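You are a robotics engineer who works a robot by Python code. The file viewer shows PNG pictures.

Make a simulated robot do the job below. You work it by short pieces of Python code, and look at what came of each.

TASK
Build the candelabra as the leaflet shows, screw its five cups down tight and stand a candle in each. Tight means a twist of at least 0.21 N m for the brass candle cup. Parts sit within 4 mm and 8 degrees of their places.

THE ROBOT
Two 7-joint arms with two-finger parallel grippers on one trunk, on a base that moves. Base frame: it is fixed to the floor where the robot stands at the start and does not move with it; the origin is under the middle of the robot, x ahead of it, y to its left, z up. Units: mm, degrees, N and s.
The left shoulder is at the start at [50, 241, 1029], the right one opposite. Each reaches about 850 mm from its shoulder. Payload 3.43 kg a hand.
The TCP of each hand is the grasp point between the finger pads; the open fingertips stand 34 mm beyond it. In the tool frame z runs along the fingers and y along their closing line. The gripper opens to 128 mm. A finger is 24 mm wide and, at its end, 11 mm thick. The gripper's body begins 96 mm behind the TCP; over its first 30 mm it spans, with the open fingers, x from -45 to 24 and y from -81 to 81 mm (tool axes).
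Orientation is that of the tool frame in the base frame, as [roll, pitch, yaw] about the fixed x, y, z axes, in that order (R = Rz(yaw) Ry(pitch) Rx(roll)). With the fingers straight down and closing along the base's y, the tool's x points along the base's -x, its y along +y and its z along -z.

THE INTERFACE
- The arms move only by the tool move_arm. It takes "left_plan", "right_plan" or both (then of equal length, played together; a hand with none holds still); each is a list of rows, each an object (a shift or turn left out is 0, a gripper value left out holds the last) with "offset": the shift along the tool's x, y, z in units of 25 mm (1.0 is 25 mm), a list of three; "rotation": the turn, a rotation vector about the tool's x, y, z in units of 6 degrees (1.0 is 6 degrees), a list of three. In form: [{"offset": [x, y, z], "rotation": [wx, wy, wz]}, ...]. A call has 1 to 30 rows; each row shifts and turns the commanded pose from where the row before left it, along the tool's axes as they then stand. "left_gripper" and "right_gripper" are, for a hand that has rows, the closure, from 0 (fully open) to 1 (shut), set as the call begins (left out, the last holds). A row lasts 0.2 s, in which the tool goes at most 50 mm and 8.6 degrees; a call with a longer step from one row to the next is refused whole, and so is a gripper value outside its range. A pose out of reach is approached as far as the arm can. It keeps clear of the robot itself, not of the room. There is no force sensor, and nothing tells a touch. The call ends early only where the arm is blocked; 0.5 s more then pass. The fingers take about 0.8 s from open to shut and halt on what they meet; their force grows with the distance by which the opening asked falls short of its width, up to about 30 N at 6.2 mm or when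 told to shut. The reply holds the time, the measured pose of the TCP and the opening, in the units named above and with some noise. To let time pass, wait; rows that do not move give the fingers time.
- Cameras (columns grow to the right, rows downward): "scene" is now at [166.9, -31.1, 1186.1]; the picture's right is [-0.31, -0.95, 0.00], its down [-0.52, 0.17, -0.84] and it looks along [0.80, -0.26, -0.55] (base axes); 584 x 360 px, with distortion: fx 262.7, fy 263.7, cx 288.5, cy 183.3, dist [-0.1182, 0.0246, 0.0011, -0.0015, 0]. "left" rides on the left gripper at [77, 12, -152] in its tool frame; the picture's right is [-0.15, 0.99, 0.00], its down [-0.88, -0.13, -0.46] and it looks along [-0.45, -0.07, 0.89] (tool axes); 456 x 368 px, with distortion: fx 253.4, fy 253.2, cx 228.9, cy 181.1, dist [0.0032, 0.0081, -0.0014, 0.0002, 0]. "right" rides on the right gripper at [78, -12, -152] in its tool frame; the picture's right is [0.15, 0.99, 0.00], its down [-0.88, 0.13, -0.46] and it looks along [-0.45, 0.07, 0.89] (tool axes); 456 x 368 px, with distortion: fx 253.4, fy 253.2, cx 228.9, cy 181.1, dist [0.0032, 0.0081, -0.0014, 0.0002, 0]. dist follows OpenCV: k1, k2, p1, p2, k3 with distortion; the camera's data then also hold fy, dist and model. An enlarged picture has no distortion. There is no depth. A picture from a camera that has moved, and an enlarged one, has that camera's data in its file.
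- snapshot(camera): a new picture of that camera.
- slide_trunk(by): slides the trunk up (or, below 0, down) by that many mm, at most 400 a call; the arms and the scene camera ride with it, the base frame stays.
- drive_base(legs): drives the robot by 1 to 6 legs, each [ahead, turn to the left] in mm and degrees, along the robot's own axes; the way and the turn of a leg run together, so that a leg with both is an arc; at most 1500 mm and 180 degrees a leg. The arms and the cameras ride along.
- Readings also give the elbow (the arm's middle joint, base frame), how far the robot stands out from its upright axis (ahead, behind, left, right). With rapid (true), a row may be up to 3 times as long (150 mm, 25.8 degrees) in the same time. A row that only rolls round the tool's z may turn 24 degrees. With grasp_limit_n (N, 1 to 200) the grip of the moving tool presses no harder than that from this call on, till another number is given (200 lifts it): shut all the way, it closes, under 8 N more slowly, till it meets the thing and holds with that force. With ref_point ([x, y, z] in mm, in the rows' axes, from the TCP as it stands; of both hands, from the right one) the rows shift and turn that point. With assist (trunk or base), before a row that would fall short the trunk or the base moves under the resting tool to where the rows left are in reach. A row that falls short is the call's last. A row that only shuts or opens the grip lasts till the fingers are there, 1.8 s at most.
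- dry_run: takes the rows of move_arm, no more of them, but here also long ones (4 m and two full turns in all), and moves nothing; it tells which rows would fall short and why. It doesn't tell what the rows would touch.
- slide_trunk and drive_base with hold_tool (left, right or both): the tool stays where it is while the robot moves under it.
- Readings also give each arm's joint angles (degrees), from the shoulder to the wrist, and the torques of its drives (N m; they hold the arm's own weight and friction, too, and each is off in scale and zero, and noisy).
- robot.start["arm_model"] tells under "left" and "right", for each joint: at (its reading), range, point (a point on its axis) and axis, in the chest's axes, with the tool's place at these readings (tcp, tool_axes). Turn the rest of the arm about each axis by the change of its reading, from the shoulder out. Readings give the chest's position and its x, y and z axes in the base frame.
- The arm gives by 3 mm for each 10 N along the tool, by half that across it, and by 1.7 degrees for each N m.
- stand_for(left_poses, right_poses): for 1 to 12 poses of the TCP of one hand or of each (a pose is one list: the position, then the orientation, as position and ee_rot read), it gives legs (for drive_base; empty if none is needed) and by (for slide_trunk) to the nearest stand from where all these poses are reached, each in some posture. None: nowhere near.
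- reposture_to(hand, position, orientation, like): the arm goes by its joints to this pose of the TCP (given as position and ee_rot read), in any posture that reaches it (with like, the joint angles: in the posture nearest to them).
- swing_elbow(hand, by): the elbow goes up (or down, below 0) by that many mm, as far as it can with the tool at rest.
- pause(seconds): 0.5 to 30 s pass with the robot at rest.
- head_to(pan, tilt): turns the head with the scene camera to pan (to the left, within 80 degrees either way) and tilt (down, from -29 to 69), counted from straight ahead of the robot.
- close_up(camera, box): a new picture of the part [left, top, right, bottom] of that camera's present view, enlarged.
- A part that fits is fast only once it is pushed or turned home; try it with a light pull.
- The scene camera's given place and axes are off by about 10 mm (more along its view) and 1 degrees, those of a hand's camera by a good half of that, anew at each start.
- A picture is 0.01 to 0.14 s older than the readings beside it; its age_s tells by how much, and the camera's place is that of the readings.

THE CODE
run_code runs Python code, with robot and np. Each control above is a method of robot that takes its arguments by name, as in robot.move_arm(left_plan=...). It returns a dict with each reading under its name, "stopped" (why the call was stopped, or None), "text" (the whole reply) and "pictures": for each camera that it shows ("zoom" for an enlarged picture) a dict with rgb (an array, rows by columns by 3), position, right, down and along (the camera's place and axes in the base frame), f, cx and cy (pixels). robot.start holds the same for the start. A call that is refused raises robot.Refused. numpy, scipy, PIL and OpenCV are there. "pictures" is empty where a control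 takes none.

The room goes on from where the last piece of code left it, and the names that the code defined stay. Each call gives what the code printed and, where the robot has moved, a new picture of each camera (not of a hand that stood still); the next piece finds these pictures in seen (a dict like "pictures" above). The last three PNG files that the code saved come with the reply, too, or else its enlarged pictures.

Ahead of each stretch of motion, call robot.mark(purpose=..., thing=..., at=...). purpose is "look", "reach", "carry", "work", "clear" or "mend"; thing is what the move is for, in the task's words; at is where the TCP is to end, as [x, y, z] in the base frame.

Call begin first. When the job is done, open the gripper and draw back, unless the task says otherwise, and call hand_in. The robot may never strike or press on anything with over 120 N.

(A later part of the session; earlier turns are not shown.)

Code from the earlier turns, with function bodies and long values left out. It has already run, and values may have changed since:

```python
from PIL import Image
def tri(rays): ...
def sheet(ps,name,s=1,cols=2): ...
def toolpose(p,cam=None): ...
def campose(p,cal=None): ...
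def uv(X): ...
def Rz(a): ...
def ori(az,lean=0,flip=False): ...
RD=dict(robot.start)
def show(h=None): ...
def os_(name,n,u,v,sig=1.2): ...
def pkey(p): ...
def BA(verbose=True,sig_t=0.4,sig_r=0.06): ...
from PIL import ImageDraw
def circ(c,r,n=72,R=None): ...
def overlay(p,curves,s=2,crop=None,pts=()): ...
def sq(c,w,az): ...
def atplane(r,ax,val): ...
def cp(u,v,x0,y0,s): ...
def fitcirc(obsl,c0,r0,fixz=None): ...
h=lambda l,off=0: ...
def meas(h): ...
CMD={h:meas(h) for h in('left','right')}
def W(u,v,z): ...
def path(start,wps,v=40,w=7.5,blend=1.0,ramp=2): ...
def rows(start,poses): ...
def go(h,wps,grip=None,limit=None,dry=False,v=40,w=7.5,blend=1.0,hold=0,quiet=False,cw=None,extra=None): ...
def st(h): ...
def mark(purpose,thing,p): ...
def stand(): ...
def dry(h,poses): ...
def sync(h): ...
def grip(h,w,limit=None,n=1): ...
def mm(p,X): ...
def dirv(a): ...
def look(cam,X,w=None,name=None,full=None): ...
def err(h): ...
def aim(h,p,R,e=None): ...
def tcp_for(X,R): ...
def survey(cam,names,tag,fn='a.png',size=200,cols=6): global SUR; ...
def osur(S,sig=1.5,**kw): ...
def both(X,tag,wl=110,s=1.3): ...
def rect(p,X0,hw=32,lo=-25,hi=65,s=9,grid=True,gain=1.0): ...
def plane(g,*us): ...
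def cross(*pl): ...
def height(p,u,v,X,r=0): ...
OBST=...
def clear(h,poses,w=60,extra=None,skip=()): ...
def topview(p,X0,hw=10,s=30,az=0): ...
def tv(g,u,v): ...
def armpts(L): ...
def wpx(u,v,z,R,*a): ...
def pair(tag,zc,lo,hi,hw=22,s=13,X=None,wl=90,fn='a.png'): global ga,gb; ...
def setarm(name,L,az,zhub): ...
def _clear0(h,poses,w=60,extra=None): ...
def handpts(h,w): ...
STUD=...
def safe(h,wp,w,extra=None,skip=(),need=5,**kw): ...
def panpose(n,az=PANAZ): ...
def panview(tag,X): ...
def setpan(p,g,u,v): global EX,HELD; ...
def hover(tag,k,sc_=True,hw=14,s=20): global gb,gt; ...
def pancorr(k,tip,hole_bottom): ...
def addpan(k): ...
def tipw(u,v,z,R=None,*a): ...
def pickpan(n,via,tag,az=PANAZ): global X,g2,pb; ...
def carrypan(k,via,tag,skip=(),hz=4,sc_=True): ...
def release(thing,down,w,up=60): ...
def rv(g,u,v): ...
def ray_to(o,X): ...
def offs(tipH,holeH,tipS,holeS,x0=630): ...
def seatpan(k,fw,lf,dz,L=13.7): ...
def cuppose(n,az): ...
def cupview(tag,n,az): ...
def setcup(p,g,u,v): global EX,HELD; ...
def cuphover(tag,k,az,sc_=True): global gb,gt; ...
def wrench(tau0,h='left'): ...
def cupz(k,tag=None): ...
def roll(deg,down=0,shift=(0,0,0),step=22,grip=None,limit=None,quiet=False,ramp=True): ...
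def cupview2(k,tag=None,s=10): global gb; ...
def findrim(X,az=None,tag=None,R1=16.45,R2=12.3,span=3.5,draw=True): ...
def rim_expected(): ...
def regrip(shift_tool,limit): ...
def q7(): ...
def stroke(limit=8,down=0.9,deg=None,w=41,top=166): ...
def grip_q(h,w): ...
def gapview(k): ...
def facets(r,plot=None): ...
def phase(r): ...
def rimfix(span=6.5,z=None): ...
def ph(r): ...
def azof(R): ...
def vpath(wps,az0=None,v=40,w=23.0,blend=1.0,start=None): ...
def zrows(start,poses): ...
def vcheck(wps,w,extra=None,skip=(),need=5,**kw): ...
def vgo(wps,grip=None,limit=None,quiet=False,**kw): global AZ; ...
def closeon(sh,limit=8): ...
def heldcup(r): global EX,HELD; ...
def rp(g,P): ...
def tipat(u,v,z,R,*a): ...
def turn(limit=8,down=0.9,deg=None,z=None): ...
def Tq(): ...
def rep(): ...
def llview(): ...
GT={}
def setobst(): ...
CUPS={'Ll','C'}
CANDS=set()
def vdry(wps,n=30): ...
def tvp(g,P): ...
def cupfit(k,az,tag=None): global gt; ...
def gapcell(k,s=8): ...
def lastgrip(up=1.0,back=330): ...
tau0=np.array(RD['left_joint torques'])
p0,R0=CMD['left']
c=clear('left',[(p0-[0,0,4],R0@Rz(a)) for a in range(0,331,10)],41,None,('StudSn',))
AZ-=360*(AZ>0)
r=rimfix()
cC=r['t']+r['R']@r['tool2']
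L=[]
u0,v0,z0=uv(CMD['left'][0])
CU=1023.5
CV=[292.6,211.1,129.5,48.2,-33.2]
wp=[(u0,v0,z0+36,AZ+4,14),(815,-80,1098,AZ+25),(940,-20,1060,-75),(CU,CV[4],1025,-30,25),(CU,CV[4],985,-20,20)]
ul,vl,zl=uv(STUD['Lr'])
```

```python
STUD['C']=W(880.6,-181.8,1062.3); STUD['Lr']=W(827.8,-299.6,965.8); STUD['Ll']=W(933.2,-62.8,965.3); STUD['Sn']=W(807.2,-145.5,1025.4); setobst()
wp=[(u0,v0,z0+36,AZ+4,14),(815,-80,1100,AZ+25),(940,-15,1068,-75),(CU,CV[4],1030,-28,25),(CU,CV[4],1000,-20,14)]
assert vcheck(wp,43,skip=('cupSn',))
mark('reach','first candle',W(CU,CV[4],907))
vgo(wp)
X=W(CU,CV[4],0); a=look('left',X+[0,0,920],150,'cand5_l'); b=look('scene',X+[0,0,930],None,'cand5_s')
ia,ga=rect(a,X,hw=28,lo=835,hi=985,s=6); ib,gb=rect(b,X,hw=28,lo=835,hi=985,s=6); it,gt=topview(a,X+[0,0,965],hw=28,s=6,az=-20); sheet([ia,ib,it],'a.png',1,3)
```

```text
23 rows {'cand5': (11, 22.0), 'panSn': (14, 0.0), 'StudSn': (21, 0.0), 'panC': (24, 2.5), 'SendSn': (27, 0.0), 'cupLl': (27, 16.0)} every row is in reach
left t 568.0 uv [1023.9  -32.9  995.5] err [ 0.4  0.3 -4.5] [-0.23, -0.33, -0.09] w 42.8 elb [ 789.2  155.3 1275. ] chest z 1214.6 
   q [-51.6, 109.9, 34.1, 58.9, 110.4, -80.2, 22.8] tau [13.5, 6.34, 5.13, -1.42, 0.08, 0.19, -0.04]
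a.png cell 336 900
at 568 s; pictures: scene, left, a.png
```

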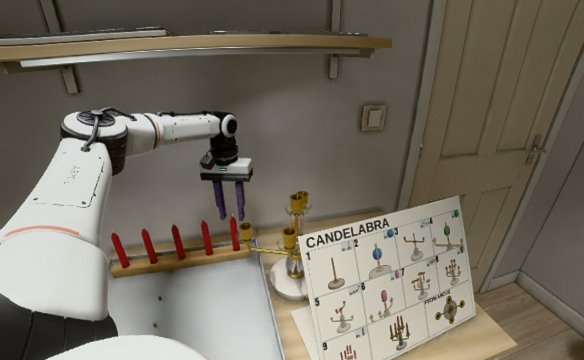

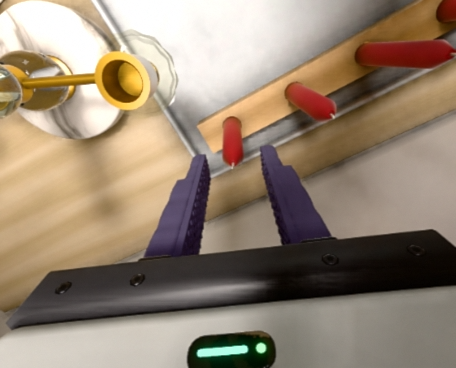

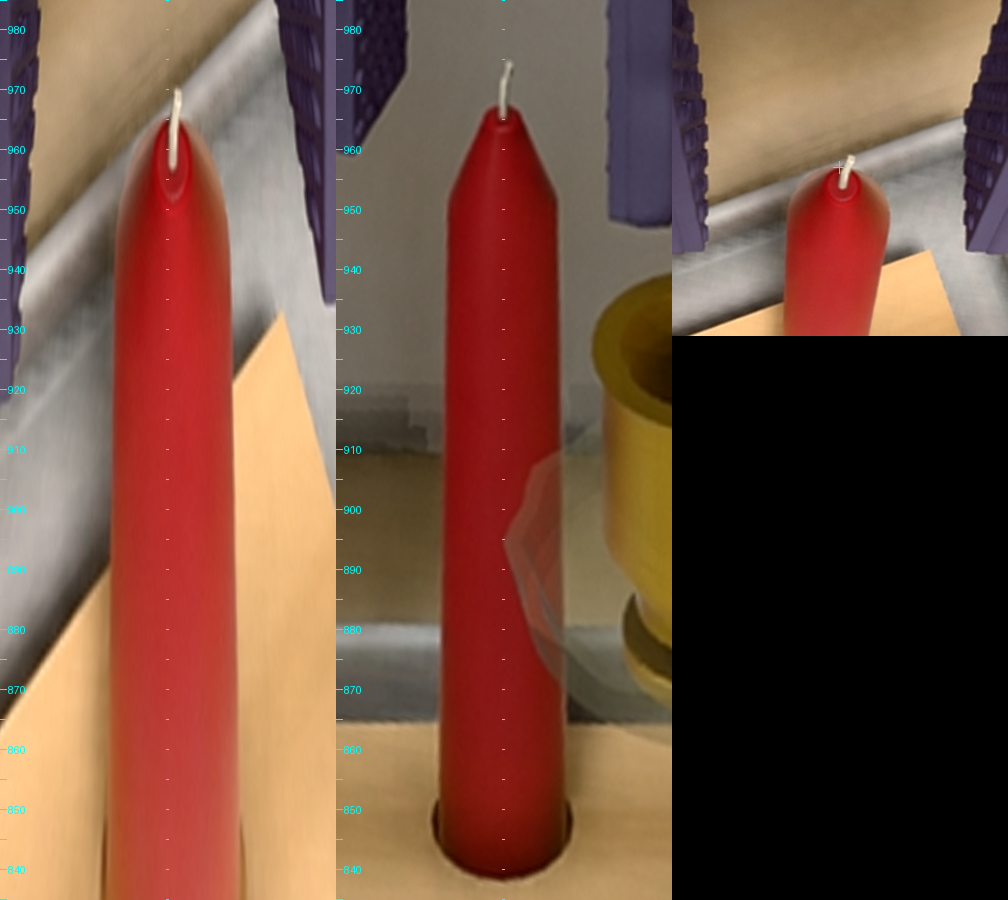

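```python
def rayto(p,X): o=campose(p)[0]; d=X-o; return o,d/np.linalg.norm(d)
Xt,e=tri([rayto(a,tv(gt,171,187)),rayto(b,rv(gb,167,118))]); print(uv(Xt),e,'tool',uv(toolpose(a)[0]))
cu5,cv5,ct=uv(Xt); u0,v0,z0=uv(CMD['left'][0]); tu,tv_,_=uv(toolpose(a)[0])
wp=[(cu5-0.3,cv5-0.3,985,-20,12),(cu5-0.3,cv5-0.3,925,-20,22),(cu5-0.3,cv5-0.3,911,-20,8)]
assert vcheck(wp,38,skip=('cand5',)); vgo(wp,grip=38)
X=np.r_[Xt[:2],0]; a=look('left',X+[0,0,900],260,'cand5_l2'); b=look('scene',X+[0,0,930],None,'cand5_s2'); t,R=toolpose(a); Xc=np.r_[t[:2],0]
ia,ga=rect(a,Xc,hw=28,lo=835,hi=985,s=6); ib,gb=rect(b,Xc,hw=28,lo=835,hi=985,s=6); sheet([ia,ib],'a.png'); print(uv(t))
```

```text
[1019.3  -32.6  967.8] [0.5, 0.5] tool [1022.9  -32.4  994.8]
8 rows {'cand4': (29, 7.0), 'panLl': (32, 7.0), 'cupLl': (34, 7.0)} every row is in reach
left t 569.7 uv [1017.3  -32.3  904.7] err [-1.7  0.7 -6.3] [0.25, 0.19, 0.01] w 37.9 elb [ 797.3  133.4 1261.8] chest z 1217.9 
   q [-63.3, 113.4, 26.2, 58.0, 122.1, -64.8, 19.9] tau [15.66, 4.22, 4.2, -2.14, -0.03, 0.17, 0.0]
a.png cell 336 900
[1018.7  -32.4  905.9]
at 570 s; pictures: scene, left, a.png
```

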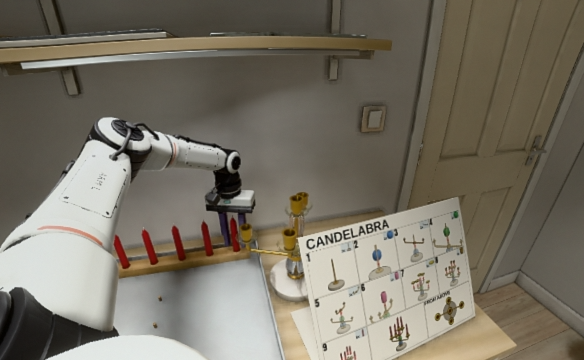

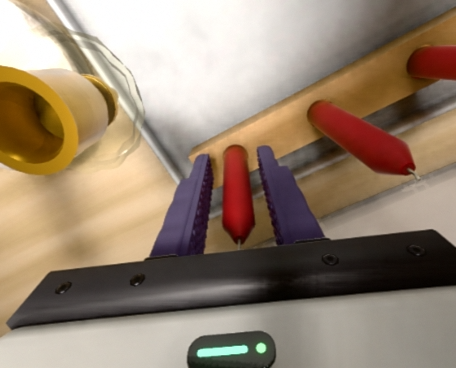

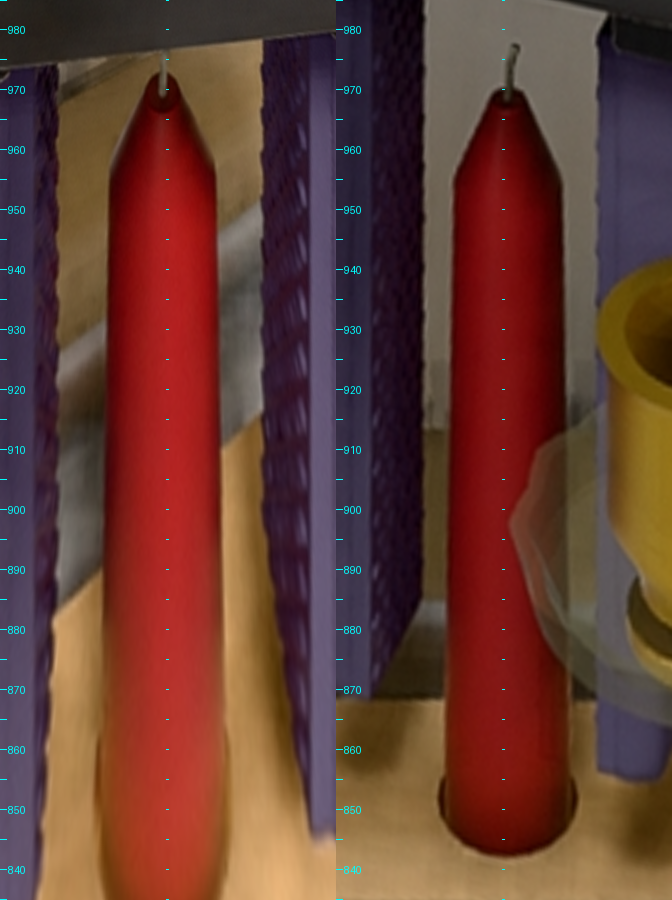

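```python
grip('left',0,limit=15); del OBST['cand5']
HELD=(np.array([0,0,80.5]),None); EX=np.concatenate([circ([0,0,z],10.8,12) for z in(80.5,60,40)])
u0,v0,z0=uv(CMD['left'][0]); ul,vl,zl=uv(STUD['Lr'])
wa=[(u0,v0,z0+40,-20,14),(u0-8,v0+12,z0+90,-20,28),(940,25,1070,-20),(865,-5,1110,-20)]
wb=[(820,-75,1152,-20),(819,-205,1155,-20),(ul,vl+4,1135,-20,28),(ul,vl,zl+25+80.5+18,-20,14),(ul,vl,zl+25+80.5+9,-20,6)]
assert vcheck(wa+wb,21,EX,v=32)
mark('carry','first candle',W(ul,vl,zl+80.5+3))
vgo(wa,v=32)
t,R=meas('left'); Xc=np.r_[t[:2],0]; a=look('left',t-[0,0,20],260,'cand5_l3'); b=look('scene',t-[0,0,10],140,'cand5_s3'); t,R=toolpose(a); Xc=np.r_[t[:2],0]
ia,ga=rect(a,Xc,hw=28,lo=t[2]-115,hi=t[2]+35,s=6); ib,gb=rect(b,Xc,hw=28,lo=t[2]-95,hi=t[2]+75,s=6); sheet([ia,ib],'a.png'); print(uv(t))
```

```text
left t 571.3 uv [1017.1  -32.   905. ] err [-1.9  0.9 -6. ] [0.12, 0.16, 0.01] w 19.7 elb [ 795.5  131.2 1262.5] chest z 1217.9 
   q [-62.9, 113.2, 26.1, 58.3, 121.9, -64.7, 20.2] tau [15.42, 4.11, 4.05, -2.16, 0.01, 0.17, -0.06]
29 rows {'shelf': (1, 12.0), 'floor': (8, 0.0), 'cupLr': (8, 28.0), 'cupSn': (22, 16.0), 'panC': (25, 18.0), 'panLl': (29, 5.5)} every row is in reach
Traceback (most recent call last):
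  File "code203", line 6, in <module>
    assert vcheck(wa+wb,21,EX,v=32)
           ~~~~~~^^^^^^^^^^^^^^^^^^
AssertionError
at 571 s; pictures: scene, left
```

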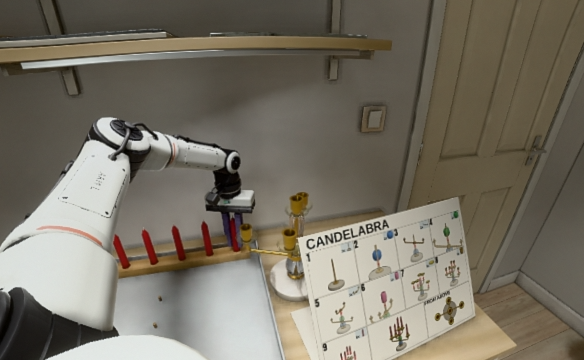

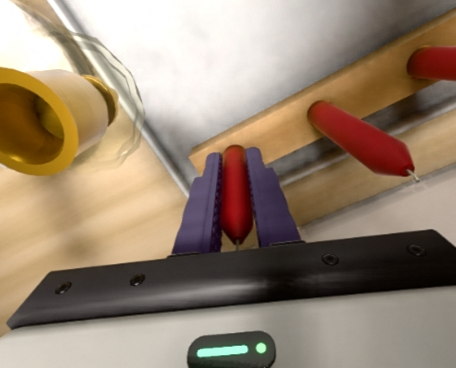

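```python
wa=[(u0,v0,z0+40,-20,14),(u0-8,v0+12,z0+90,-20,28),(935,25,1055,-20),(830,5,1092,-20)]
wb=[(812,-70,1155,-20),(817,-205,1157,-20),(ul,vl+4,1135,-20,28),(ul,vl,zl+25+80.5+18,-20,14),(ul,vl,zl+25+80.5+10,-20,6)]
assert vcheck(wa+wb,21,EX,v=32) and vcheck(wa,21,EX,v=32)
mark('carry','first candle',W(ul,vl,zl+80.5+3))
vgo(wa,v=32)
t,R=meas('left'); Xc=np.r_[t[:2],0]; a=look('left',t-[0,0,20],260,'cand5_l3'); b=look('scene',t-[0,0,10],200,'cand5_s3'); t,R=toolpose(a); Xc=np.r_[t[:2],0]
ia,ga=rect(a,Xc,hw=28,lo=t[2]-115,hi=t[2]+55,s=6); ib,gb=rect(b,Xc,hw=28,lo=t[2]-95,hi=t[2]+75,s=6); sheet([ia,ib],'a.png'); print(uv(t))
```

```text
29 rows {'floor': (9, 0.0), 'cupLr': (10, 28.0), 'shelf': (24, 22.5), 'cupSn': (24, 16.5), 'panC': (28, 18.5), 'panLl': (29, 5.5)} every row is in reach
14 rows {'floor': (8, 0.0), 'panLl': (28, 5.5), 'shelf': (34, 11.5), 'cand4': (34, 6.0)} every row is in reach
left t 574.5 uv [ 831.     6.  1089.1] err [ 1.   1.  -2.9] [0.11, -0.2, 0.21] w 19.7 elb [ 758.1  266.6 1193.2] chest z 1220.3 
   q [-41.5, 81.5, 66.8, 112.8, 93.7, -115.6, 58.6] tau [8.06, 6.27, 6.01, -0.08, 0.22, 0.07, -0.07]
a.png cell 336 1020
[ 830.7    5.4 1088.2]
at 574 s; pictures: scene, left, a.png
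```

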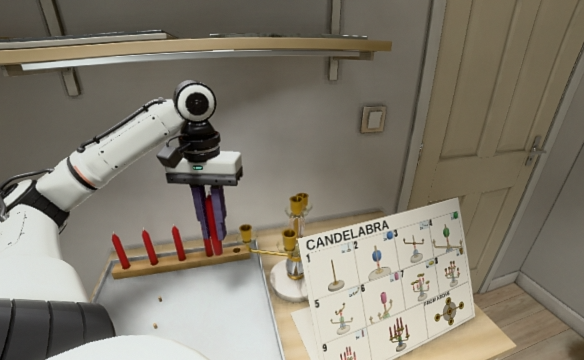

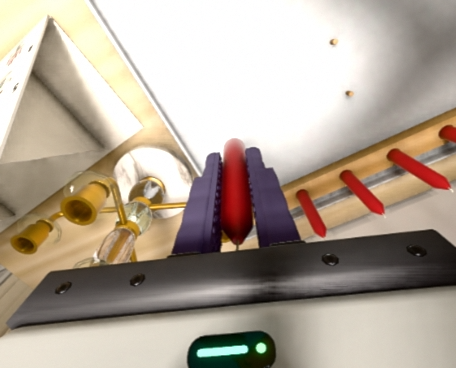

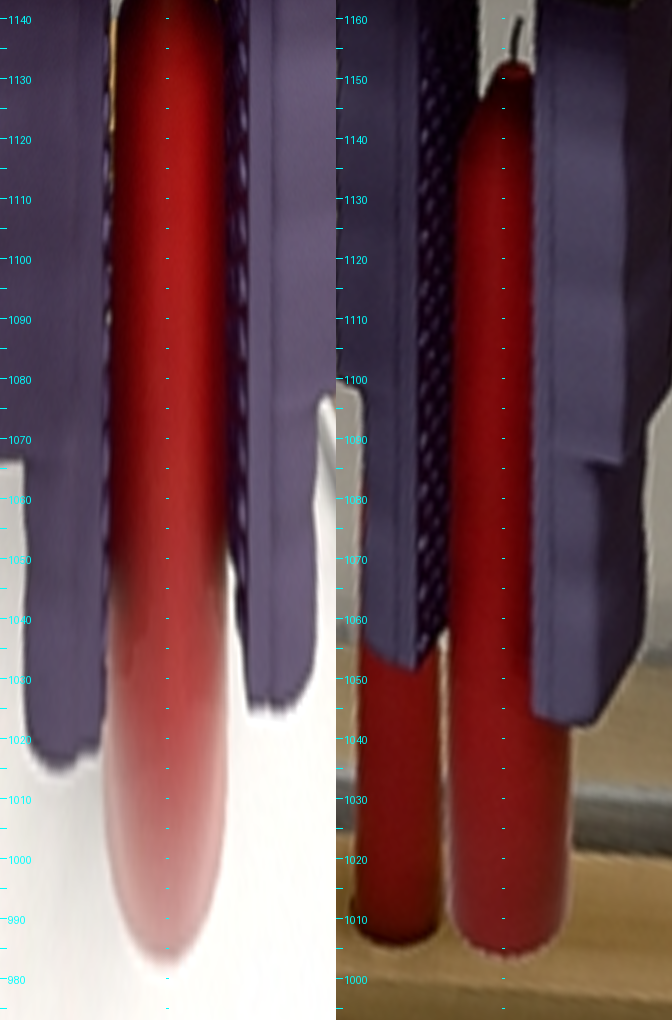

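```python
HELD=(np.array([-1.6,0,76.6]),None); EX=np.concatenate([circ([-1.6,0,z],10.8,12) for z in(76.6,60,40)])
uu,vv=np.array([ul,vl])-1.6*np.array(dirv(-20))
wb=[(812,-70,1152,-20),(817,-205,1154,-20),(uu,vv+4,1130,-20,28),(uu,vv,zl+25+76.6+18,-20,14),(uu,vv,zl+25+76.6+9,-20,6)]
assert vcheck(wb,21,EX,v=30)
vgo(wb,v=30)
def candfit(k,az,tag=None):
    global gt
    X=STUD[k]+[0,0,25]; p=look('left',X,85,tag); t,R=toolpose(p); cb=t+R@HELD[0]; rim=np.r_[cb[:2],X[2]]
    i,gt=topview(p,rim,hw=24,s=16,az=az); gt['p']=p
    I=Image.fromarray(i); D=ImageDraw.Draw(I)
    for P,c in((circ(rim,16.45),'#00ffff'),(circ(rim,12.3),'#00ffff'),(circ(cb,10.5),'#00ff00')):
        for x,y in tvp(gt,P): D.ellipse([x-1,y-1,x+1,y+1],fill=c)
    I.save('a.png'); print('candle foot',uv(cb),'rim',uv(X))
candfit('Lr',-20)
```

```text
18 rows {'cupLr': (8, 17.0), 'cupSn': (25, 5.0), 'shelf': (26, 11.0), 'panC': (28, 7.5)} every row is in reach
left t 578.3 uv [ 826.4 -298.6 1070.2] err [ 0.1  0.4 -6.2] [0.08, -0.06, 0.21] w 19.7 elb [ 757.9   -5.  1326.5] chest z 1218.6 
   q [-62.6, 140.9, 55.5, 65.0, 115.8, -85.0, 60.4] tau [22.22, 1.08, 5.31, -1.69, -0.13, 0.03, -0.01]
candle foot [ 828.6 -298.6  994.1] rim [ 827.8 -299.6  990.8]
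at 578 s; pictures: scene, left, a.png
```

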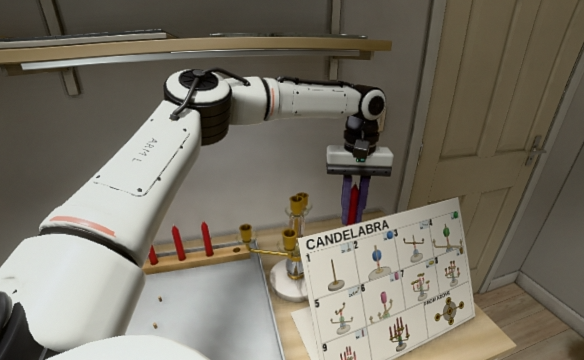

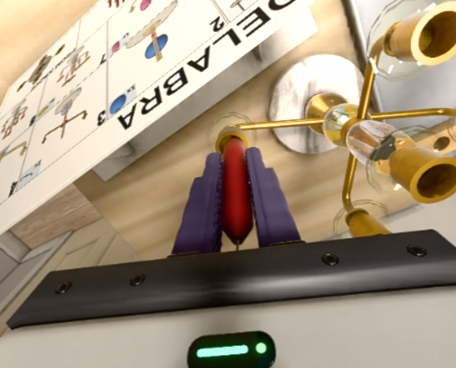

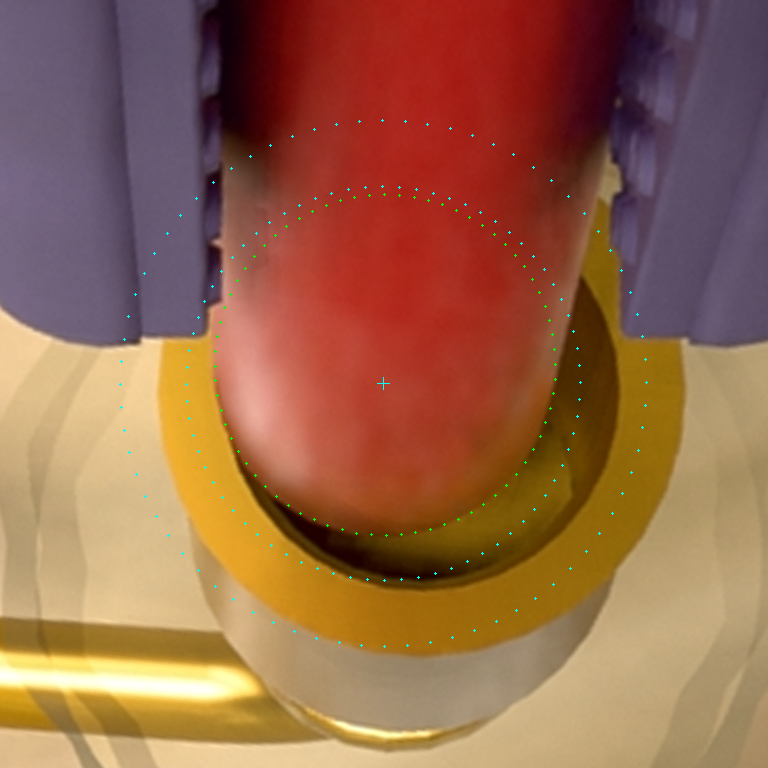

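```python
p0,R0=CMD['left']
go('left',[(p0+R0@[0.5,-2.1,1.0],R0)],v=1.6,blend=0); candfit('Lr',-20)
```

```text
left t 578.9 uv [ 826.9 -299.6 1069.3] err [ 1.8  1.2 -6.1] [0.16, -0.12, 0.21] w 19.7 elb [ 755.8   -8.2 1323.2] chest z 1218.6 
   q [-62.9, 141.4, 55.6, 64.3, 116.0, -85.1, 60.3] tau [21.82, 2.01, 5.49, -2.0, 0.07, 0.12, -0.03]
candle foot [ 829.5 -299.9  991.7] rim [ 827.8 -299.6  990.8]
at 579 s; pictures: scene, a.png
```

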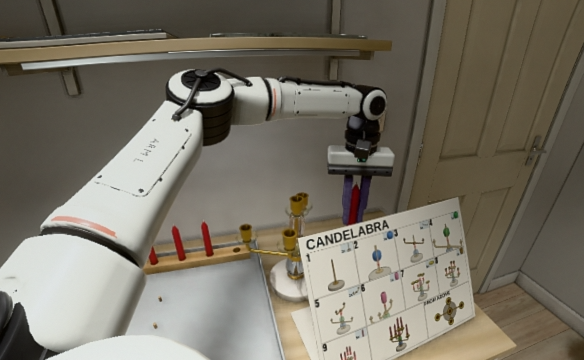

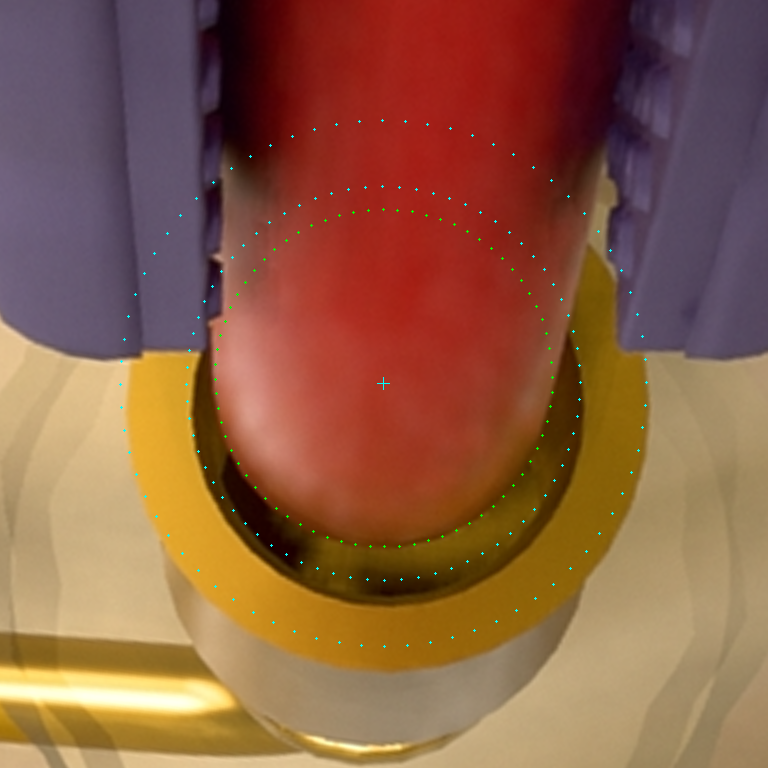

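```python
tau0=np.array(RD['left_joint torques']); p0,R0=CMD['left']
go('left',[(p0+R0@[1.3,-0.1,0.3],R0,1.5),(p0+R0@[1.3,-0.1,8],R0,3)],blend=0); F=wrench(tau0); print(F)
if F[0][2]<3:
    p0,R0=CMD['left']; go('left',[(p0+R0@[0,0,11],R0,5),(p0+R0@[0,0,15],R0,2.5)],blend=0); print(wrench(tau0))
candfit('Lr',-20)
```

```text
left t 580.1 uv [ 825.2 -299.3 1061. ] err [ 1.3  1.2 -6.4] [0.0, -0.0, 0.21] w 19.7 elb [ 756.1   -9.4 1322.3] chest z 1218.6 
   q [-63.4, 141.1, 55.3, 65.4, 115.7, -83.9, 60.9] tau [21.68, 2.07, 5.79, -2.21, 0.18, 0.09, -0.05]
(array([ 0.4, -0. , -0.3]), -0.02)
left t 581.1 uv [ 824.8 -297.9 1049.5] err [ 1.   2.6 -2.9] [-0.0, 0.0, 0.11] w 19.7 elb [ 757.6   -7.3 1316.8] chest z 1218.7 
   q [-64.4, 140.7, 54.9, 66.1, 115.4, -82.4, 61.0] tau [19.19, 1.73, 4.52, -1.46, -0.13, 0.44, 0.01]
(array([-0.9,  1.1,  5.4]), 0.04)
candle foot [ 828.5 -299.8  973.7] rim [ 827.8 -299.6  990.8]
at 581 s; pictures: scene, left, a.png
```

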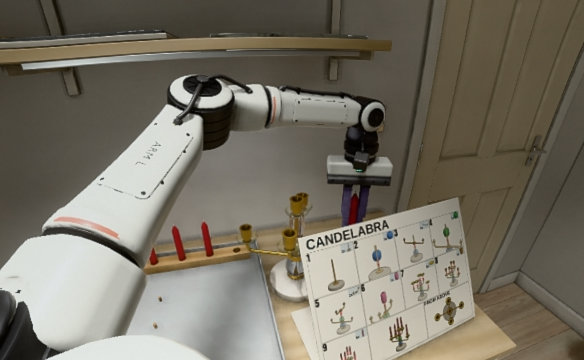

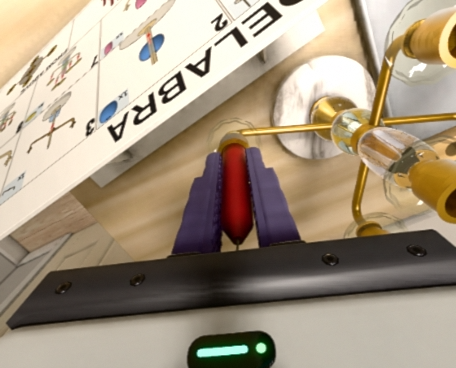

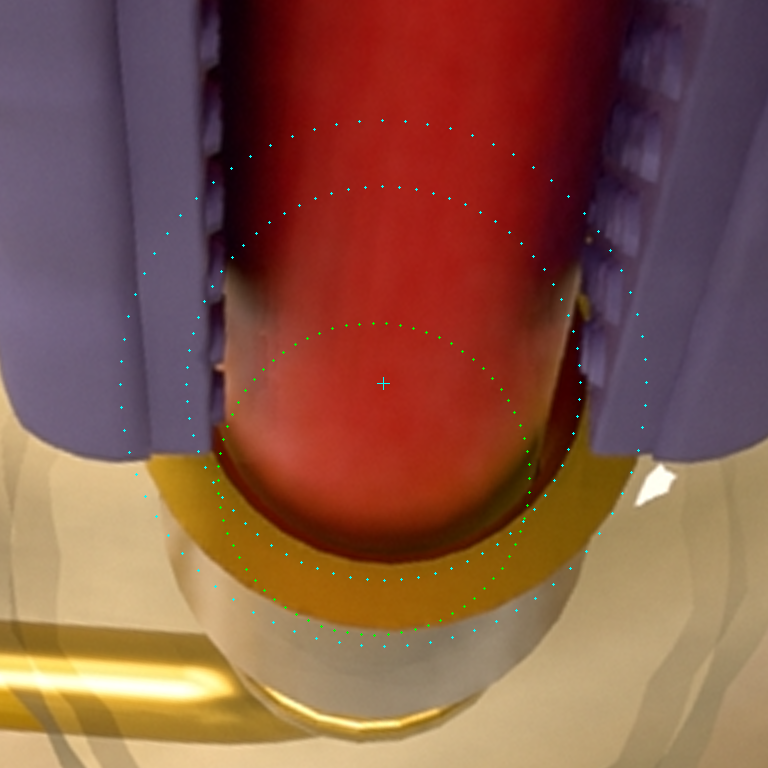

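```python
g=GT['C']; o=campose(g['p'])[0]; Xr=tv(g,206,202); Xf=tv(g,153,198); D_=np.linalg.norm((o-Xr)[:2]); H=o[2]-Xr[2]; s=np.linalg.norm((Xf-Xr)[:2]); d=s*H/(D_-s); print(D_,H,s,'depth',d,'floor r',76/8*(H+d)/H)
i,g2=topview(g['p'],STUD['C']+[0,0,25],hw=20,s=20,az=0); I=Image.fromarray(np.clip(255*(i/255.)**(1/1.6),0,255).astype(np.uint8)); g2['p']=g['p']; D=ImageDraw.Draw(I)
for P,c in((circ(Xr,12.3),'#00ffff'),(circ(Xr-[0,0,d],76/8*(H+d)/H),'#00ff00')):
    for x,y in tvp(g2,P): D.ellipse([x-1,y-1,x+1,y+1],fill=c)
I.save('a.png')
```

```text
48.710338804079555 137.11697720057646 6.643841132959186 depth 21.65579412563333 floor r 11.0003980425602
at 581 s; pictures: a.png
```

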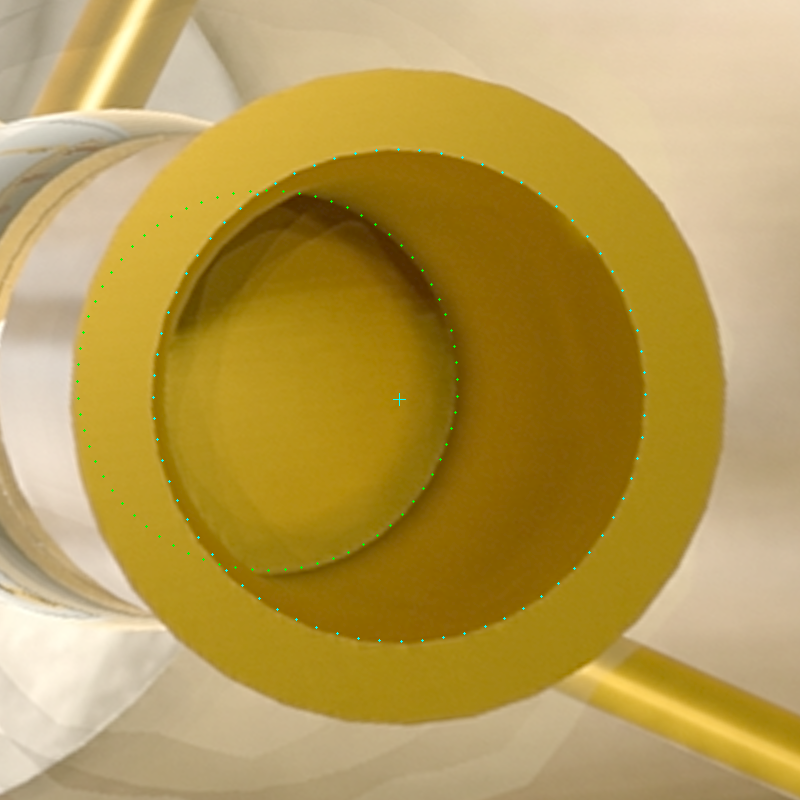

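```python
def tipview(k,s=12):
    X=np.r_[STUD[k][:2],0]; zt=STUD[k][2]+25-22+140; q=look('scene',X+[0,0,zt-10],None); print(k,'tip if home',zt); return rect(q,X,hw=22,lo=zt-35,hi=zt+20,s=s,gain=1.5)[0]
r=findrim(STUD['Lr']+[0,0,25],span=3); print(uv(r['X']),r['k'])
sheet([tipview('Lr'),r['im']],'a.png')
```

```text
[ 828.7 -300.4  990.8] 0.9665755190426232
Lr tip if home 1108.8
a.png cell 528 660
at 581 s; pictures: a.png
```

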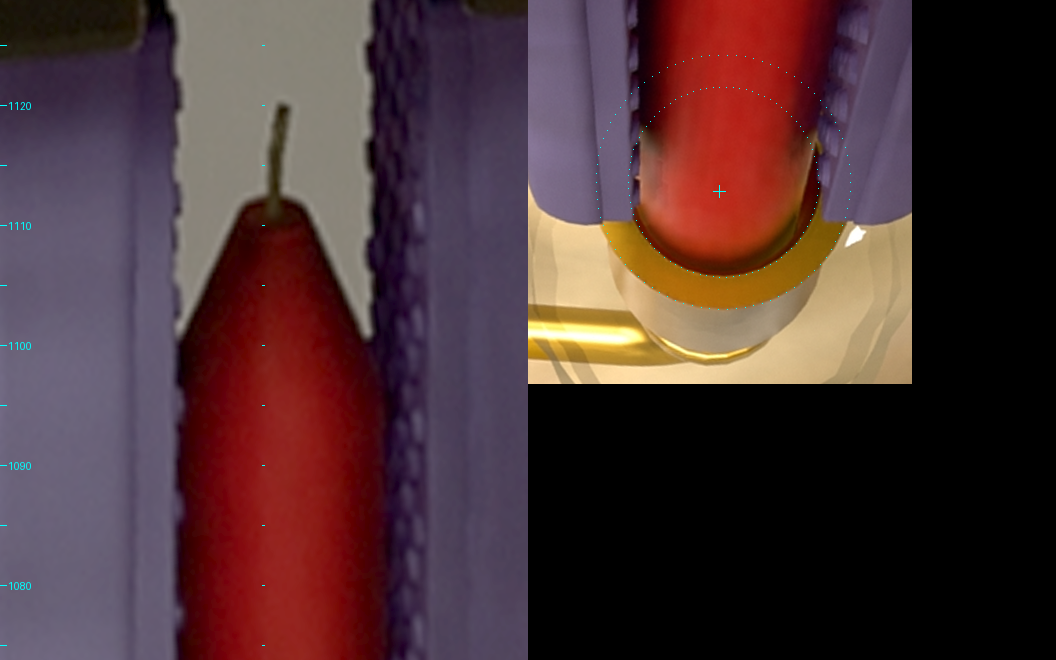

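```python
p0,R0=CMD['left']; go('left',[(p0+R0@[0,-0.3,2.5],R0)],v=1.3,blend=0); print(wrench(tau0))
sheet([tipview('Lr'),llview()],'a.png')
```

```text
left t 581.7 uv [ 824.5 -298.3 1049.4] err [ 0.8  2.5 -0.5] [0.19, -0.25, 0.21] w 19.7 elb [ 758.3   -8.5 1316.5] chest z 1219.4 
   q [-64.5, 141.0, 54.8, 65.8, 115.4, -82.4, 61.2] tau [16.35, 2.48, 3.9, -1.21, 0.36, 0.92, 0.0]
(array([ 0.5,  3.1, 10.8]), 0.03)
Lr tip if home 1108.8
a.png cell 528 660
at 582 s; pictures: scene, a.png
```

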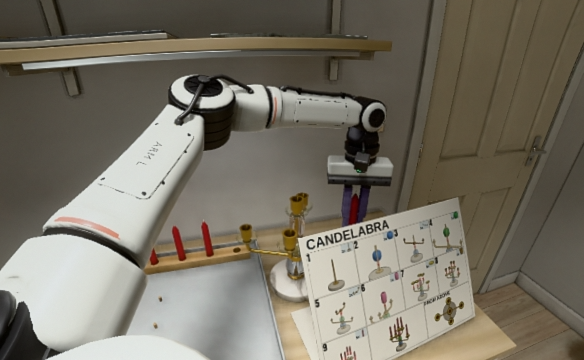

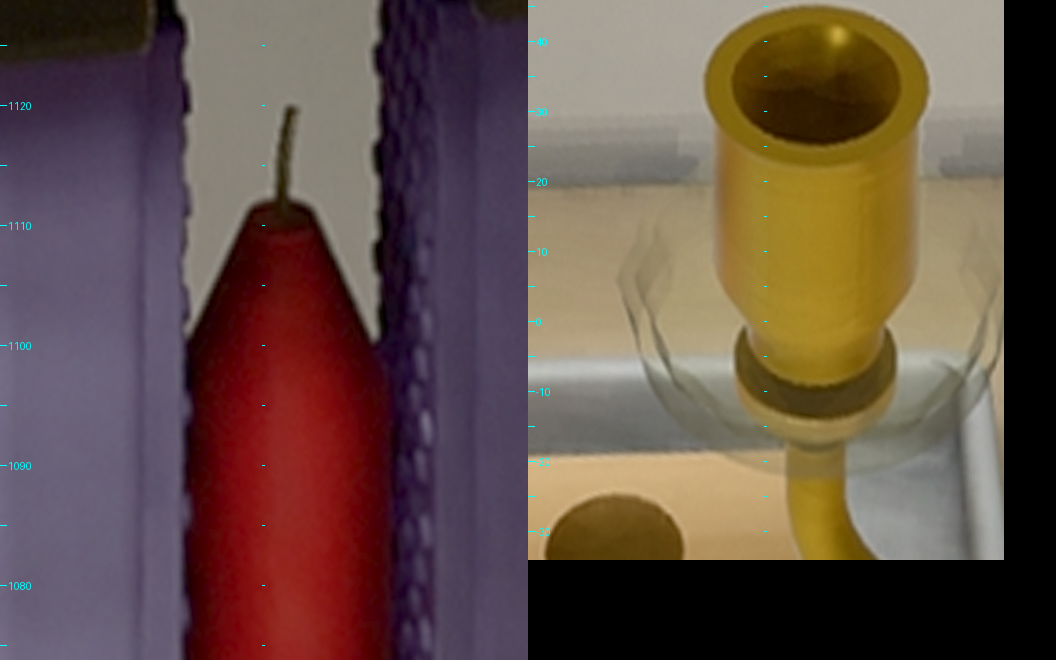

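```python
mark('clear','first candle',CMD['left'][0]+[0,0,115]); grip_q('left',42)
CANDS.add('Lr'); setobst(); sheet([tipview('Lr')],'a.png',1,1)
def setobst2():
    setobst()
    for k in CANDS:
        u,v,z=uv(STUD[k]); OBST['cnd'+k]=(u,v,10.5,z+154,z)
setobst2()
CU=1019.4; CV=[292.7,211.3,129.9,48.6,-32.7]
for i in range(4): OBST['cand%d'%(i+1)]=(CU,CV[i],10.5,976)
u0,v0,z0=uv(CMD['left'][0]); RV=CMD['left'][1]
R4=ori(-15,45); P4=W(CU,CV[3],906+4)
w4=[(W(u0+2,v0,z0+50),RV,20),(W(u0,v0+2,1166),RV,28),(W(817,-205,1166),RV),(W(815,-70,1150),ori(-20,5)),(W(900,50,1040),ori(-17,25)),(P4-R4[:,2]*110,ori(-15,43),28),(P4-R4[:,2]*66,R4,14)]
ps=path(CMD['left'],w4,v=38); print(len(ps),clear('left',ps,42,None,()),dry('left',ps))
us,vs,zs=uv(STUD['Sf']); RS=ori(-85,45)
nxt=[(P4,R4),(P4+[0,0,45],R4),(W(985,60,1060),ori(-40,45)),(W(955,-80,1150),ori(-75,45)),(W(us,vs,1150),RS),(W(us,vs,1108),RS)]
print(dry('left',ps[1::2]+nxt))
```

```text
Lr tip if home 1108.8
a.png cell 528 660
24 {'cndLr': (3, 5.0), 'cand4': (15, 23.0), 'shelf': (26, 5.0), 'leaflet': (28, 0.0), 'cupLr': (29, 0.0)} every row is in reach
every row is in reach
at 583 s; pictures: scene, left, a.png
```

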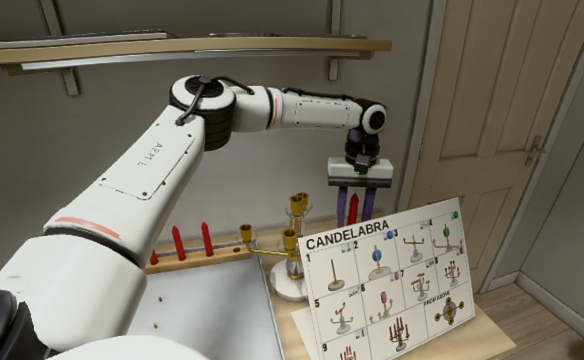

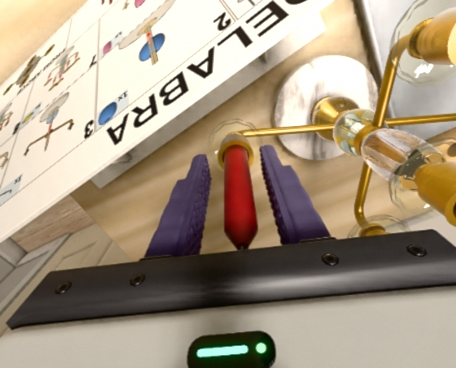

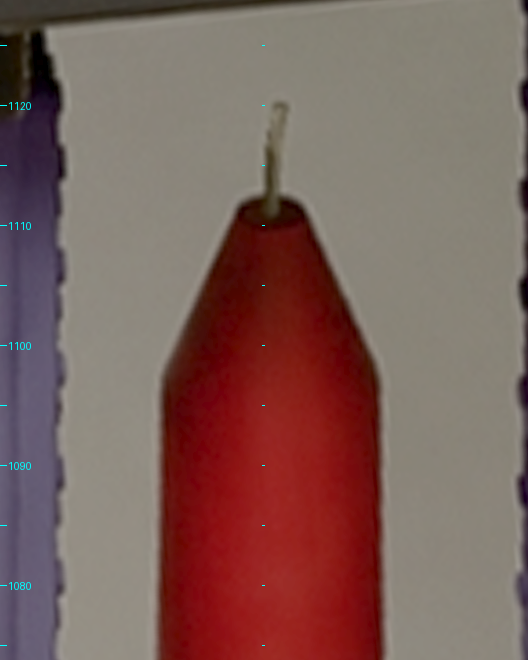

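```python
w4=[(W(u0+2,v0,z0+50),RV,22),(W(u0+1,v0,1180),RV,28),(W(817,-215,1180),RV),(W(815,-70,1150),ori(-20,5)),(W(900,50,1040),ori(-17,25)),(P4-R4[:,2]*110,ori(-15,43),28),(P4-R4[:,2]*66,R4,14)]
safe('left',w4,42,v=38)
mark('reach','second candle',P4)
go('left',w4,v=38)
def candpair(X,zc,lo,hi,tag=None,wl=200,s=6,hw=28,ws=None):
    global ga,gb
    X=np.r_[X[:2],0]; a=look('left',X+[0,0,zc],wl,tag and tag+'_l'); b=look('scene',X+[0,0,zc],ws,tag and tag+'_s'); t,R=toolpose(a)
    ia,ga=rect(a,X,hw=hw,lo=lo,hi=hi,s=s); ib,gb=rect(b,X,hw=hw,lo=lo,hi=hi,s=s,gain=1.2); ga['p']=a; gb['p']=b; sheet([ia,ib],'a.png'); print('tcp',uv(t)); return t,R
t,R=candpair(P4,905,835,985,'cand4')
```

```text
24 rows {'cndLr': (8, 0.0), 'cand4': (15, 23.0), 'shelf': (24, 4.0), 'leaflet': (28, 0.0), 'cupLr': (30, 0.0)} every row is in reach
left t 587.7 uv [975.   61.9 950.9] err [ 0.7  1.2 -5.8] [0.27, 0.19, 0.15] w 42.5 elb [ 628.4  332.4 1052.5] chest z 1219.0 
   q [-41.4, 44.2, 50.6, 120.1, 32.2, -70.0, 40.6] tau [2.22, 6.37, 5.92, 3.48, -0.46, 0.77, -0.09]
a.png cell 336 900
tcp [974.5  61.1 950.7]
at 588 s; pictures: scene, left, a.png
```

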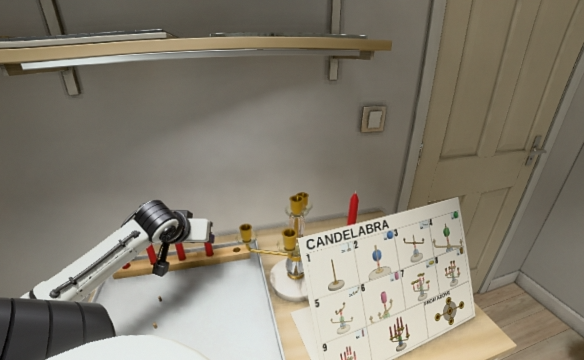

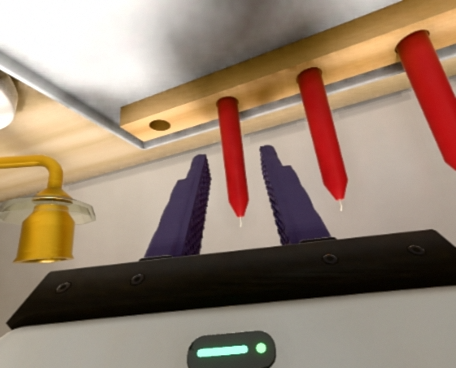

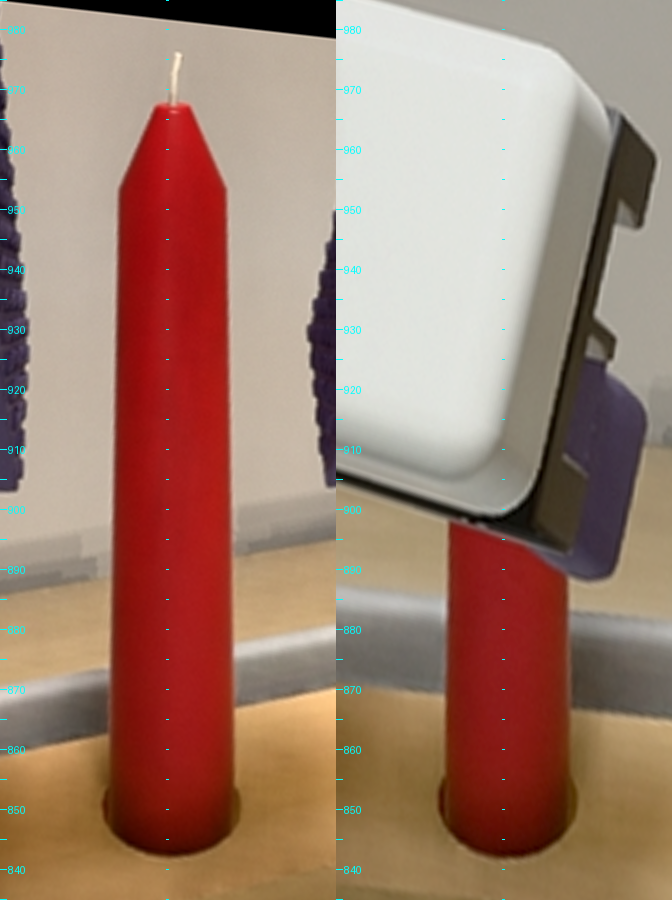

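```python
P4=W(1019,47.2,911.5); w=[(P4-R4[:,2]*12,R4,18),(P4,R4,6)]
safe('left',w,38,skip=('cand4',)); go('left',w,grip=38)
t,R=meas('left'); t,R=candpair(t,905,835,985,'cand4b',wl=260); print(uv(ga['X0']))
```

```text
7 rows {'panLl': (26, 6.0), 'cand3': (28, 6.0), 'cupLl': (32, 6.0)} every row is in reach
left t 589.5 uv [1018.3   48.3  905.9] err [-0.7  1.1 -5.6] [-0.04, -0.21, -0.02] w 38.4 elb [ 654.8  308.6 1044.9] chest z 1219.0 
   q [-34.3, 47.7, 40.3, 106.7, 28.8, -61.0, 40.8] tau [4.52, 7.87, 6.12, 3.8, -0.5, 0.8, -0.04]
a.png cell 336 900
tcp [1019.5   47.2  906.4]
[1018.3   48.3    0. ]
at 590 s; pictures: scene, left, a.png
```

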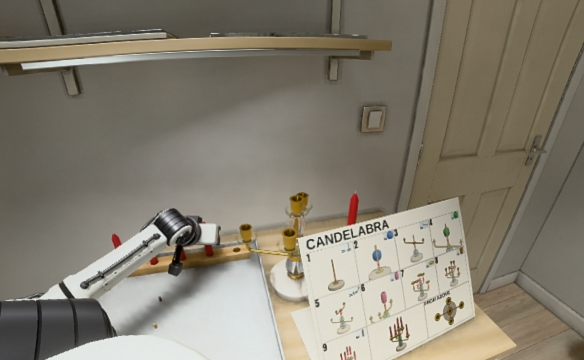

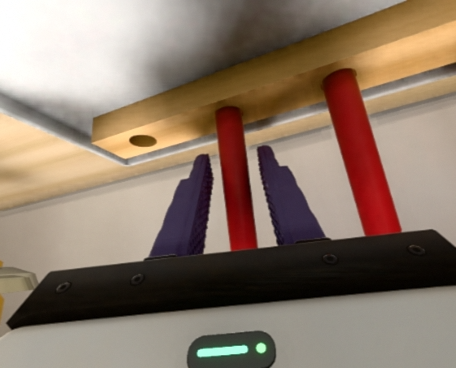

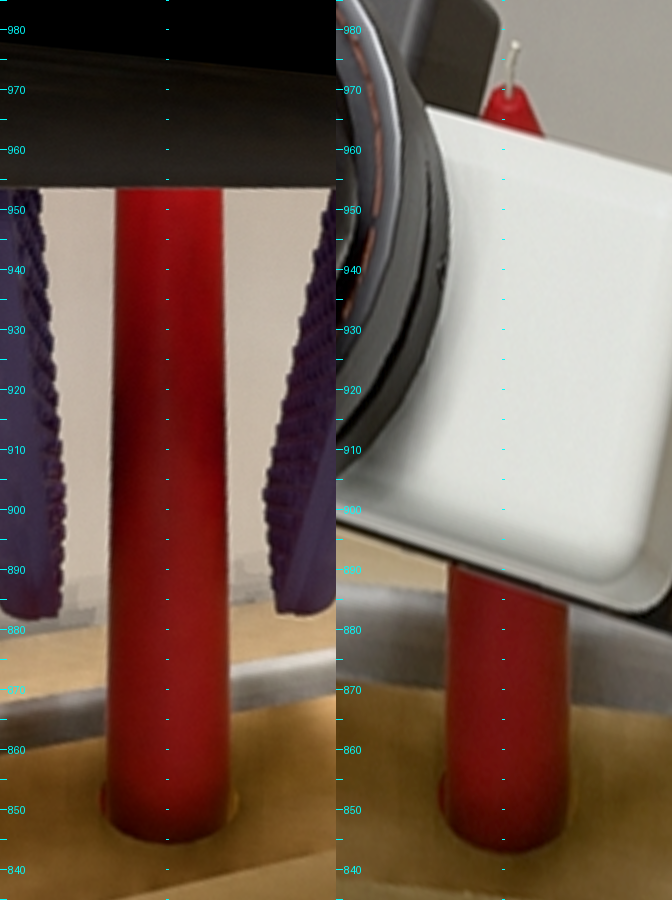

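```python
grip('left',0,limit=15); del OBST['cand4']
def heldcand(R,d=(0.4,0,-78)):
    global HELD,EX
    HELD=(R.T@W(*d),R.T); EX=np.concatenate([HELD[0]+circ([0,0,z],10.6,12)@R for z in(0,20,40,60,100,125)]+[(HELD[0]+np.array([0,0,148.])@R)[None]])
heldcand(R4); p0,R0=CMD['left']; RS=ori(-85,45); us,vs,zs=uv(STUD['Sf'])
w=[(p0+[0,0,40],R4,14),(W(1005,50,1010),ori(-25,45),30),(W(968,-20,1122),ori(-58,45)),(W(956,-130,1155),ori(-80,45)),wpx(us,vs+3,zs+25+24,RS,24),wpx(us,vs,zs+25+17,RS,8),wpx(us,vs,zs+25+10,RS,5)]
safe('left',w,20,EX,v=34)
mark('carry','second candle',tcp_for(STUD['Sf']+[0,0,5],RS))
go('left',w,v=34)
def footpair(k,tag=None,s=12):
    X=STUD[k]; zr=X[2]+25; return candpair(X,zr+5,zr-25,zr+40,tag,wl=110,s=s,hw=24)
t,R=footpair('Sf','c2Sf'); print('foot',uv(t+R@HELD[0]))
```

```text
left t 591.0 uv [1018.    48.4  906.7] err [-1.   1.2 -4.8] [-0.04, -0.21, -0.02] w 19.0 elb [ 653.1  309.9 1041.3] chest z 1219.0 
   q [-34.3, 47.5, 40.3, 106.9, 28.7, -61.0, 40.8] tau [4.56, 7.93, 5.91, 3.63, -0.47, 0.7, -0.08]
21 rows {'cupSf': (9, 20.0), 'floor': (12, 0.0), 'shelf': (18, 14.0), 'panLl': (27, 0.0), 'cand3': (30, 0.0)} every row is in reach
left t 595.7 uv [ 952.3 -216.6 1135.2] err [-1.4  1.  -3.3] [0.06, -0.23, 0.32] w 19.0 elb [ 783.9  204.1 1259.1] chest z 1218.9 
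   q [-42.6, 99.6, 50.0, 83.4, 114.6, -56.2, -26.5] tau [12.95, 7.26, 8.0, -0.41, 0.59, 0.87, -0.05]
a.png cell 576 780
tcp [ 953.4 -216.8 1135.8]
foot [ 953.9 -217.3 1057.8]
at 596 s; pictures: scene, left, a.png
```

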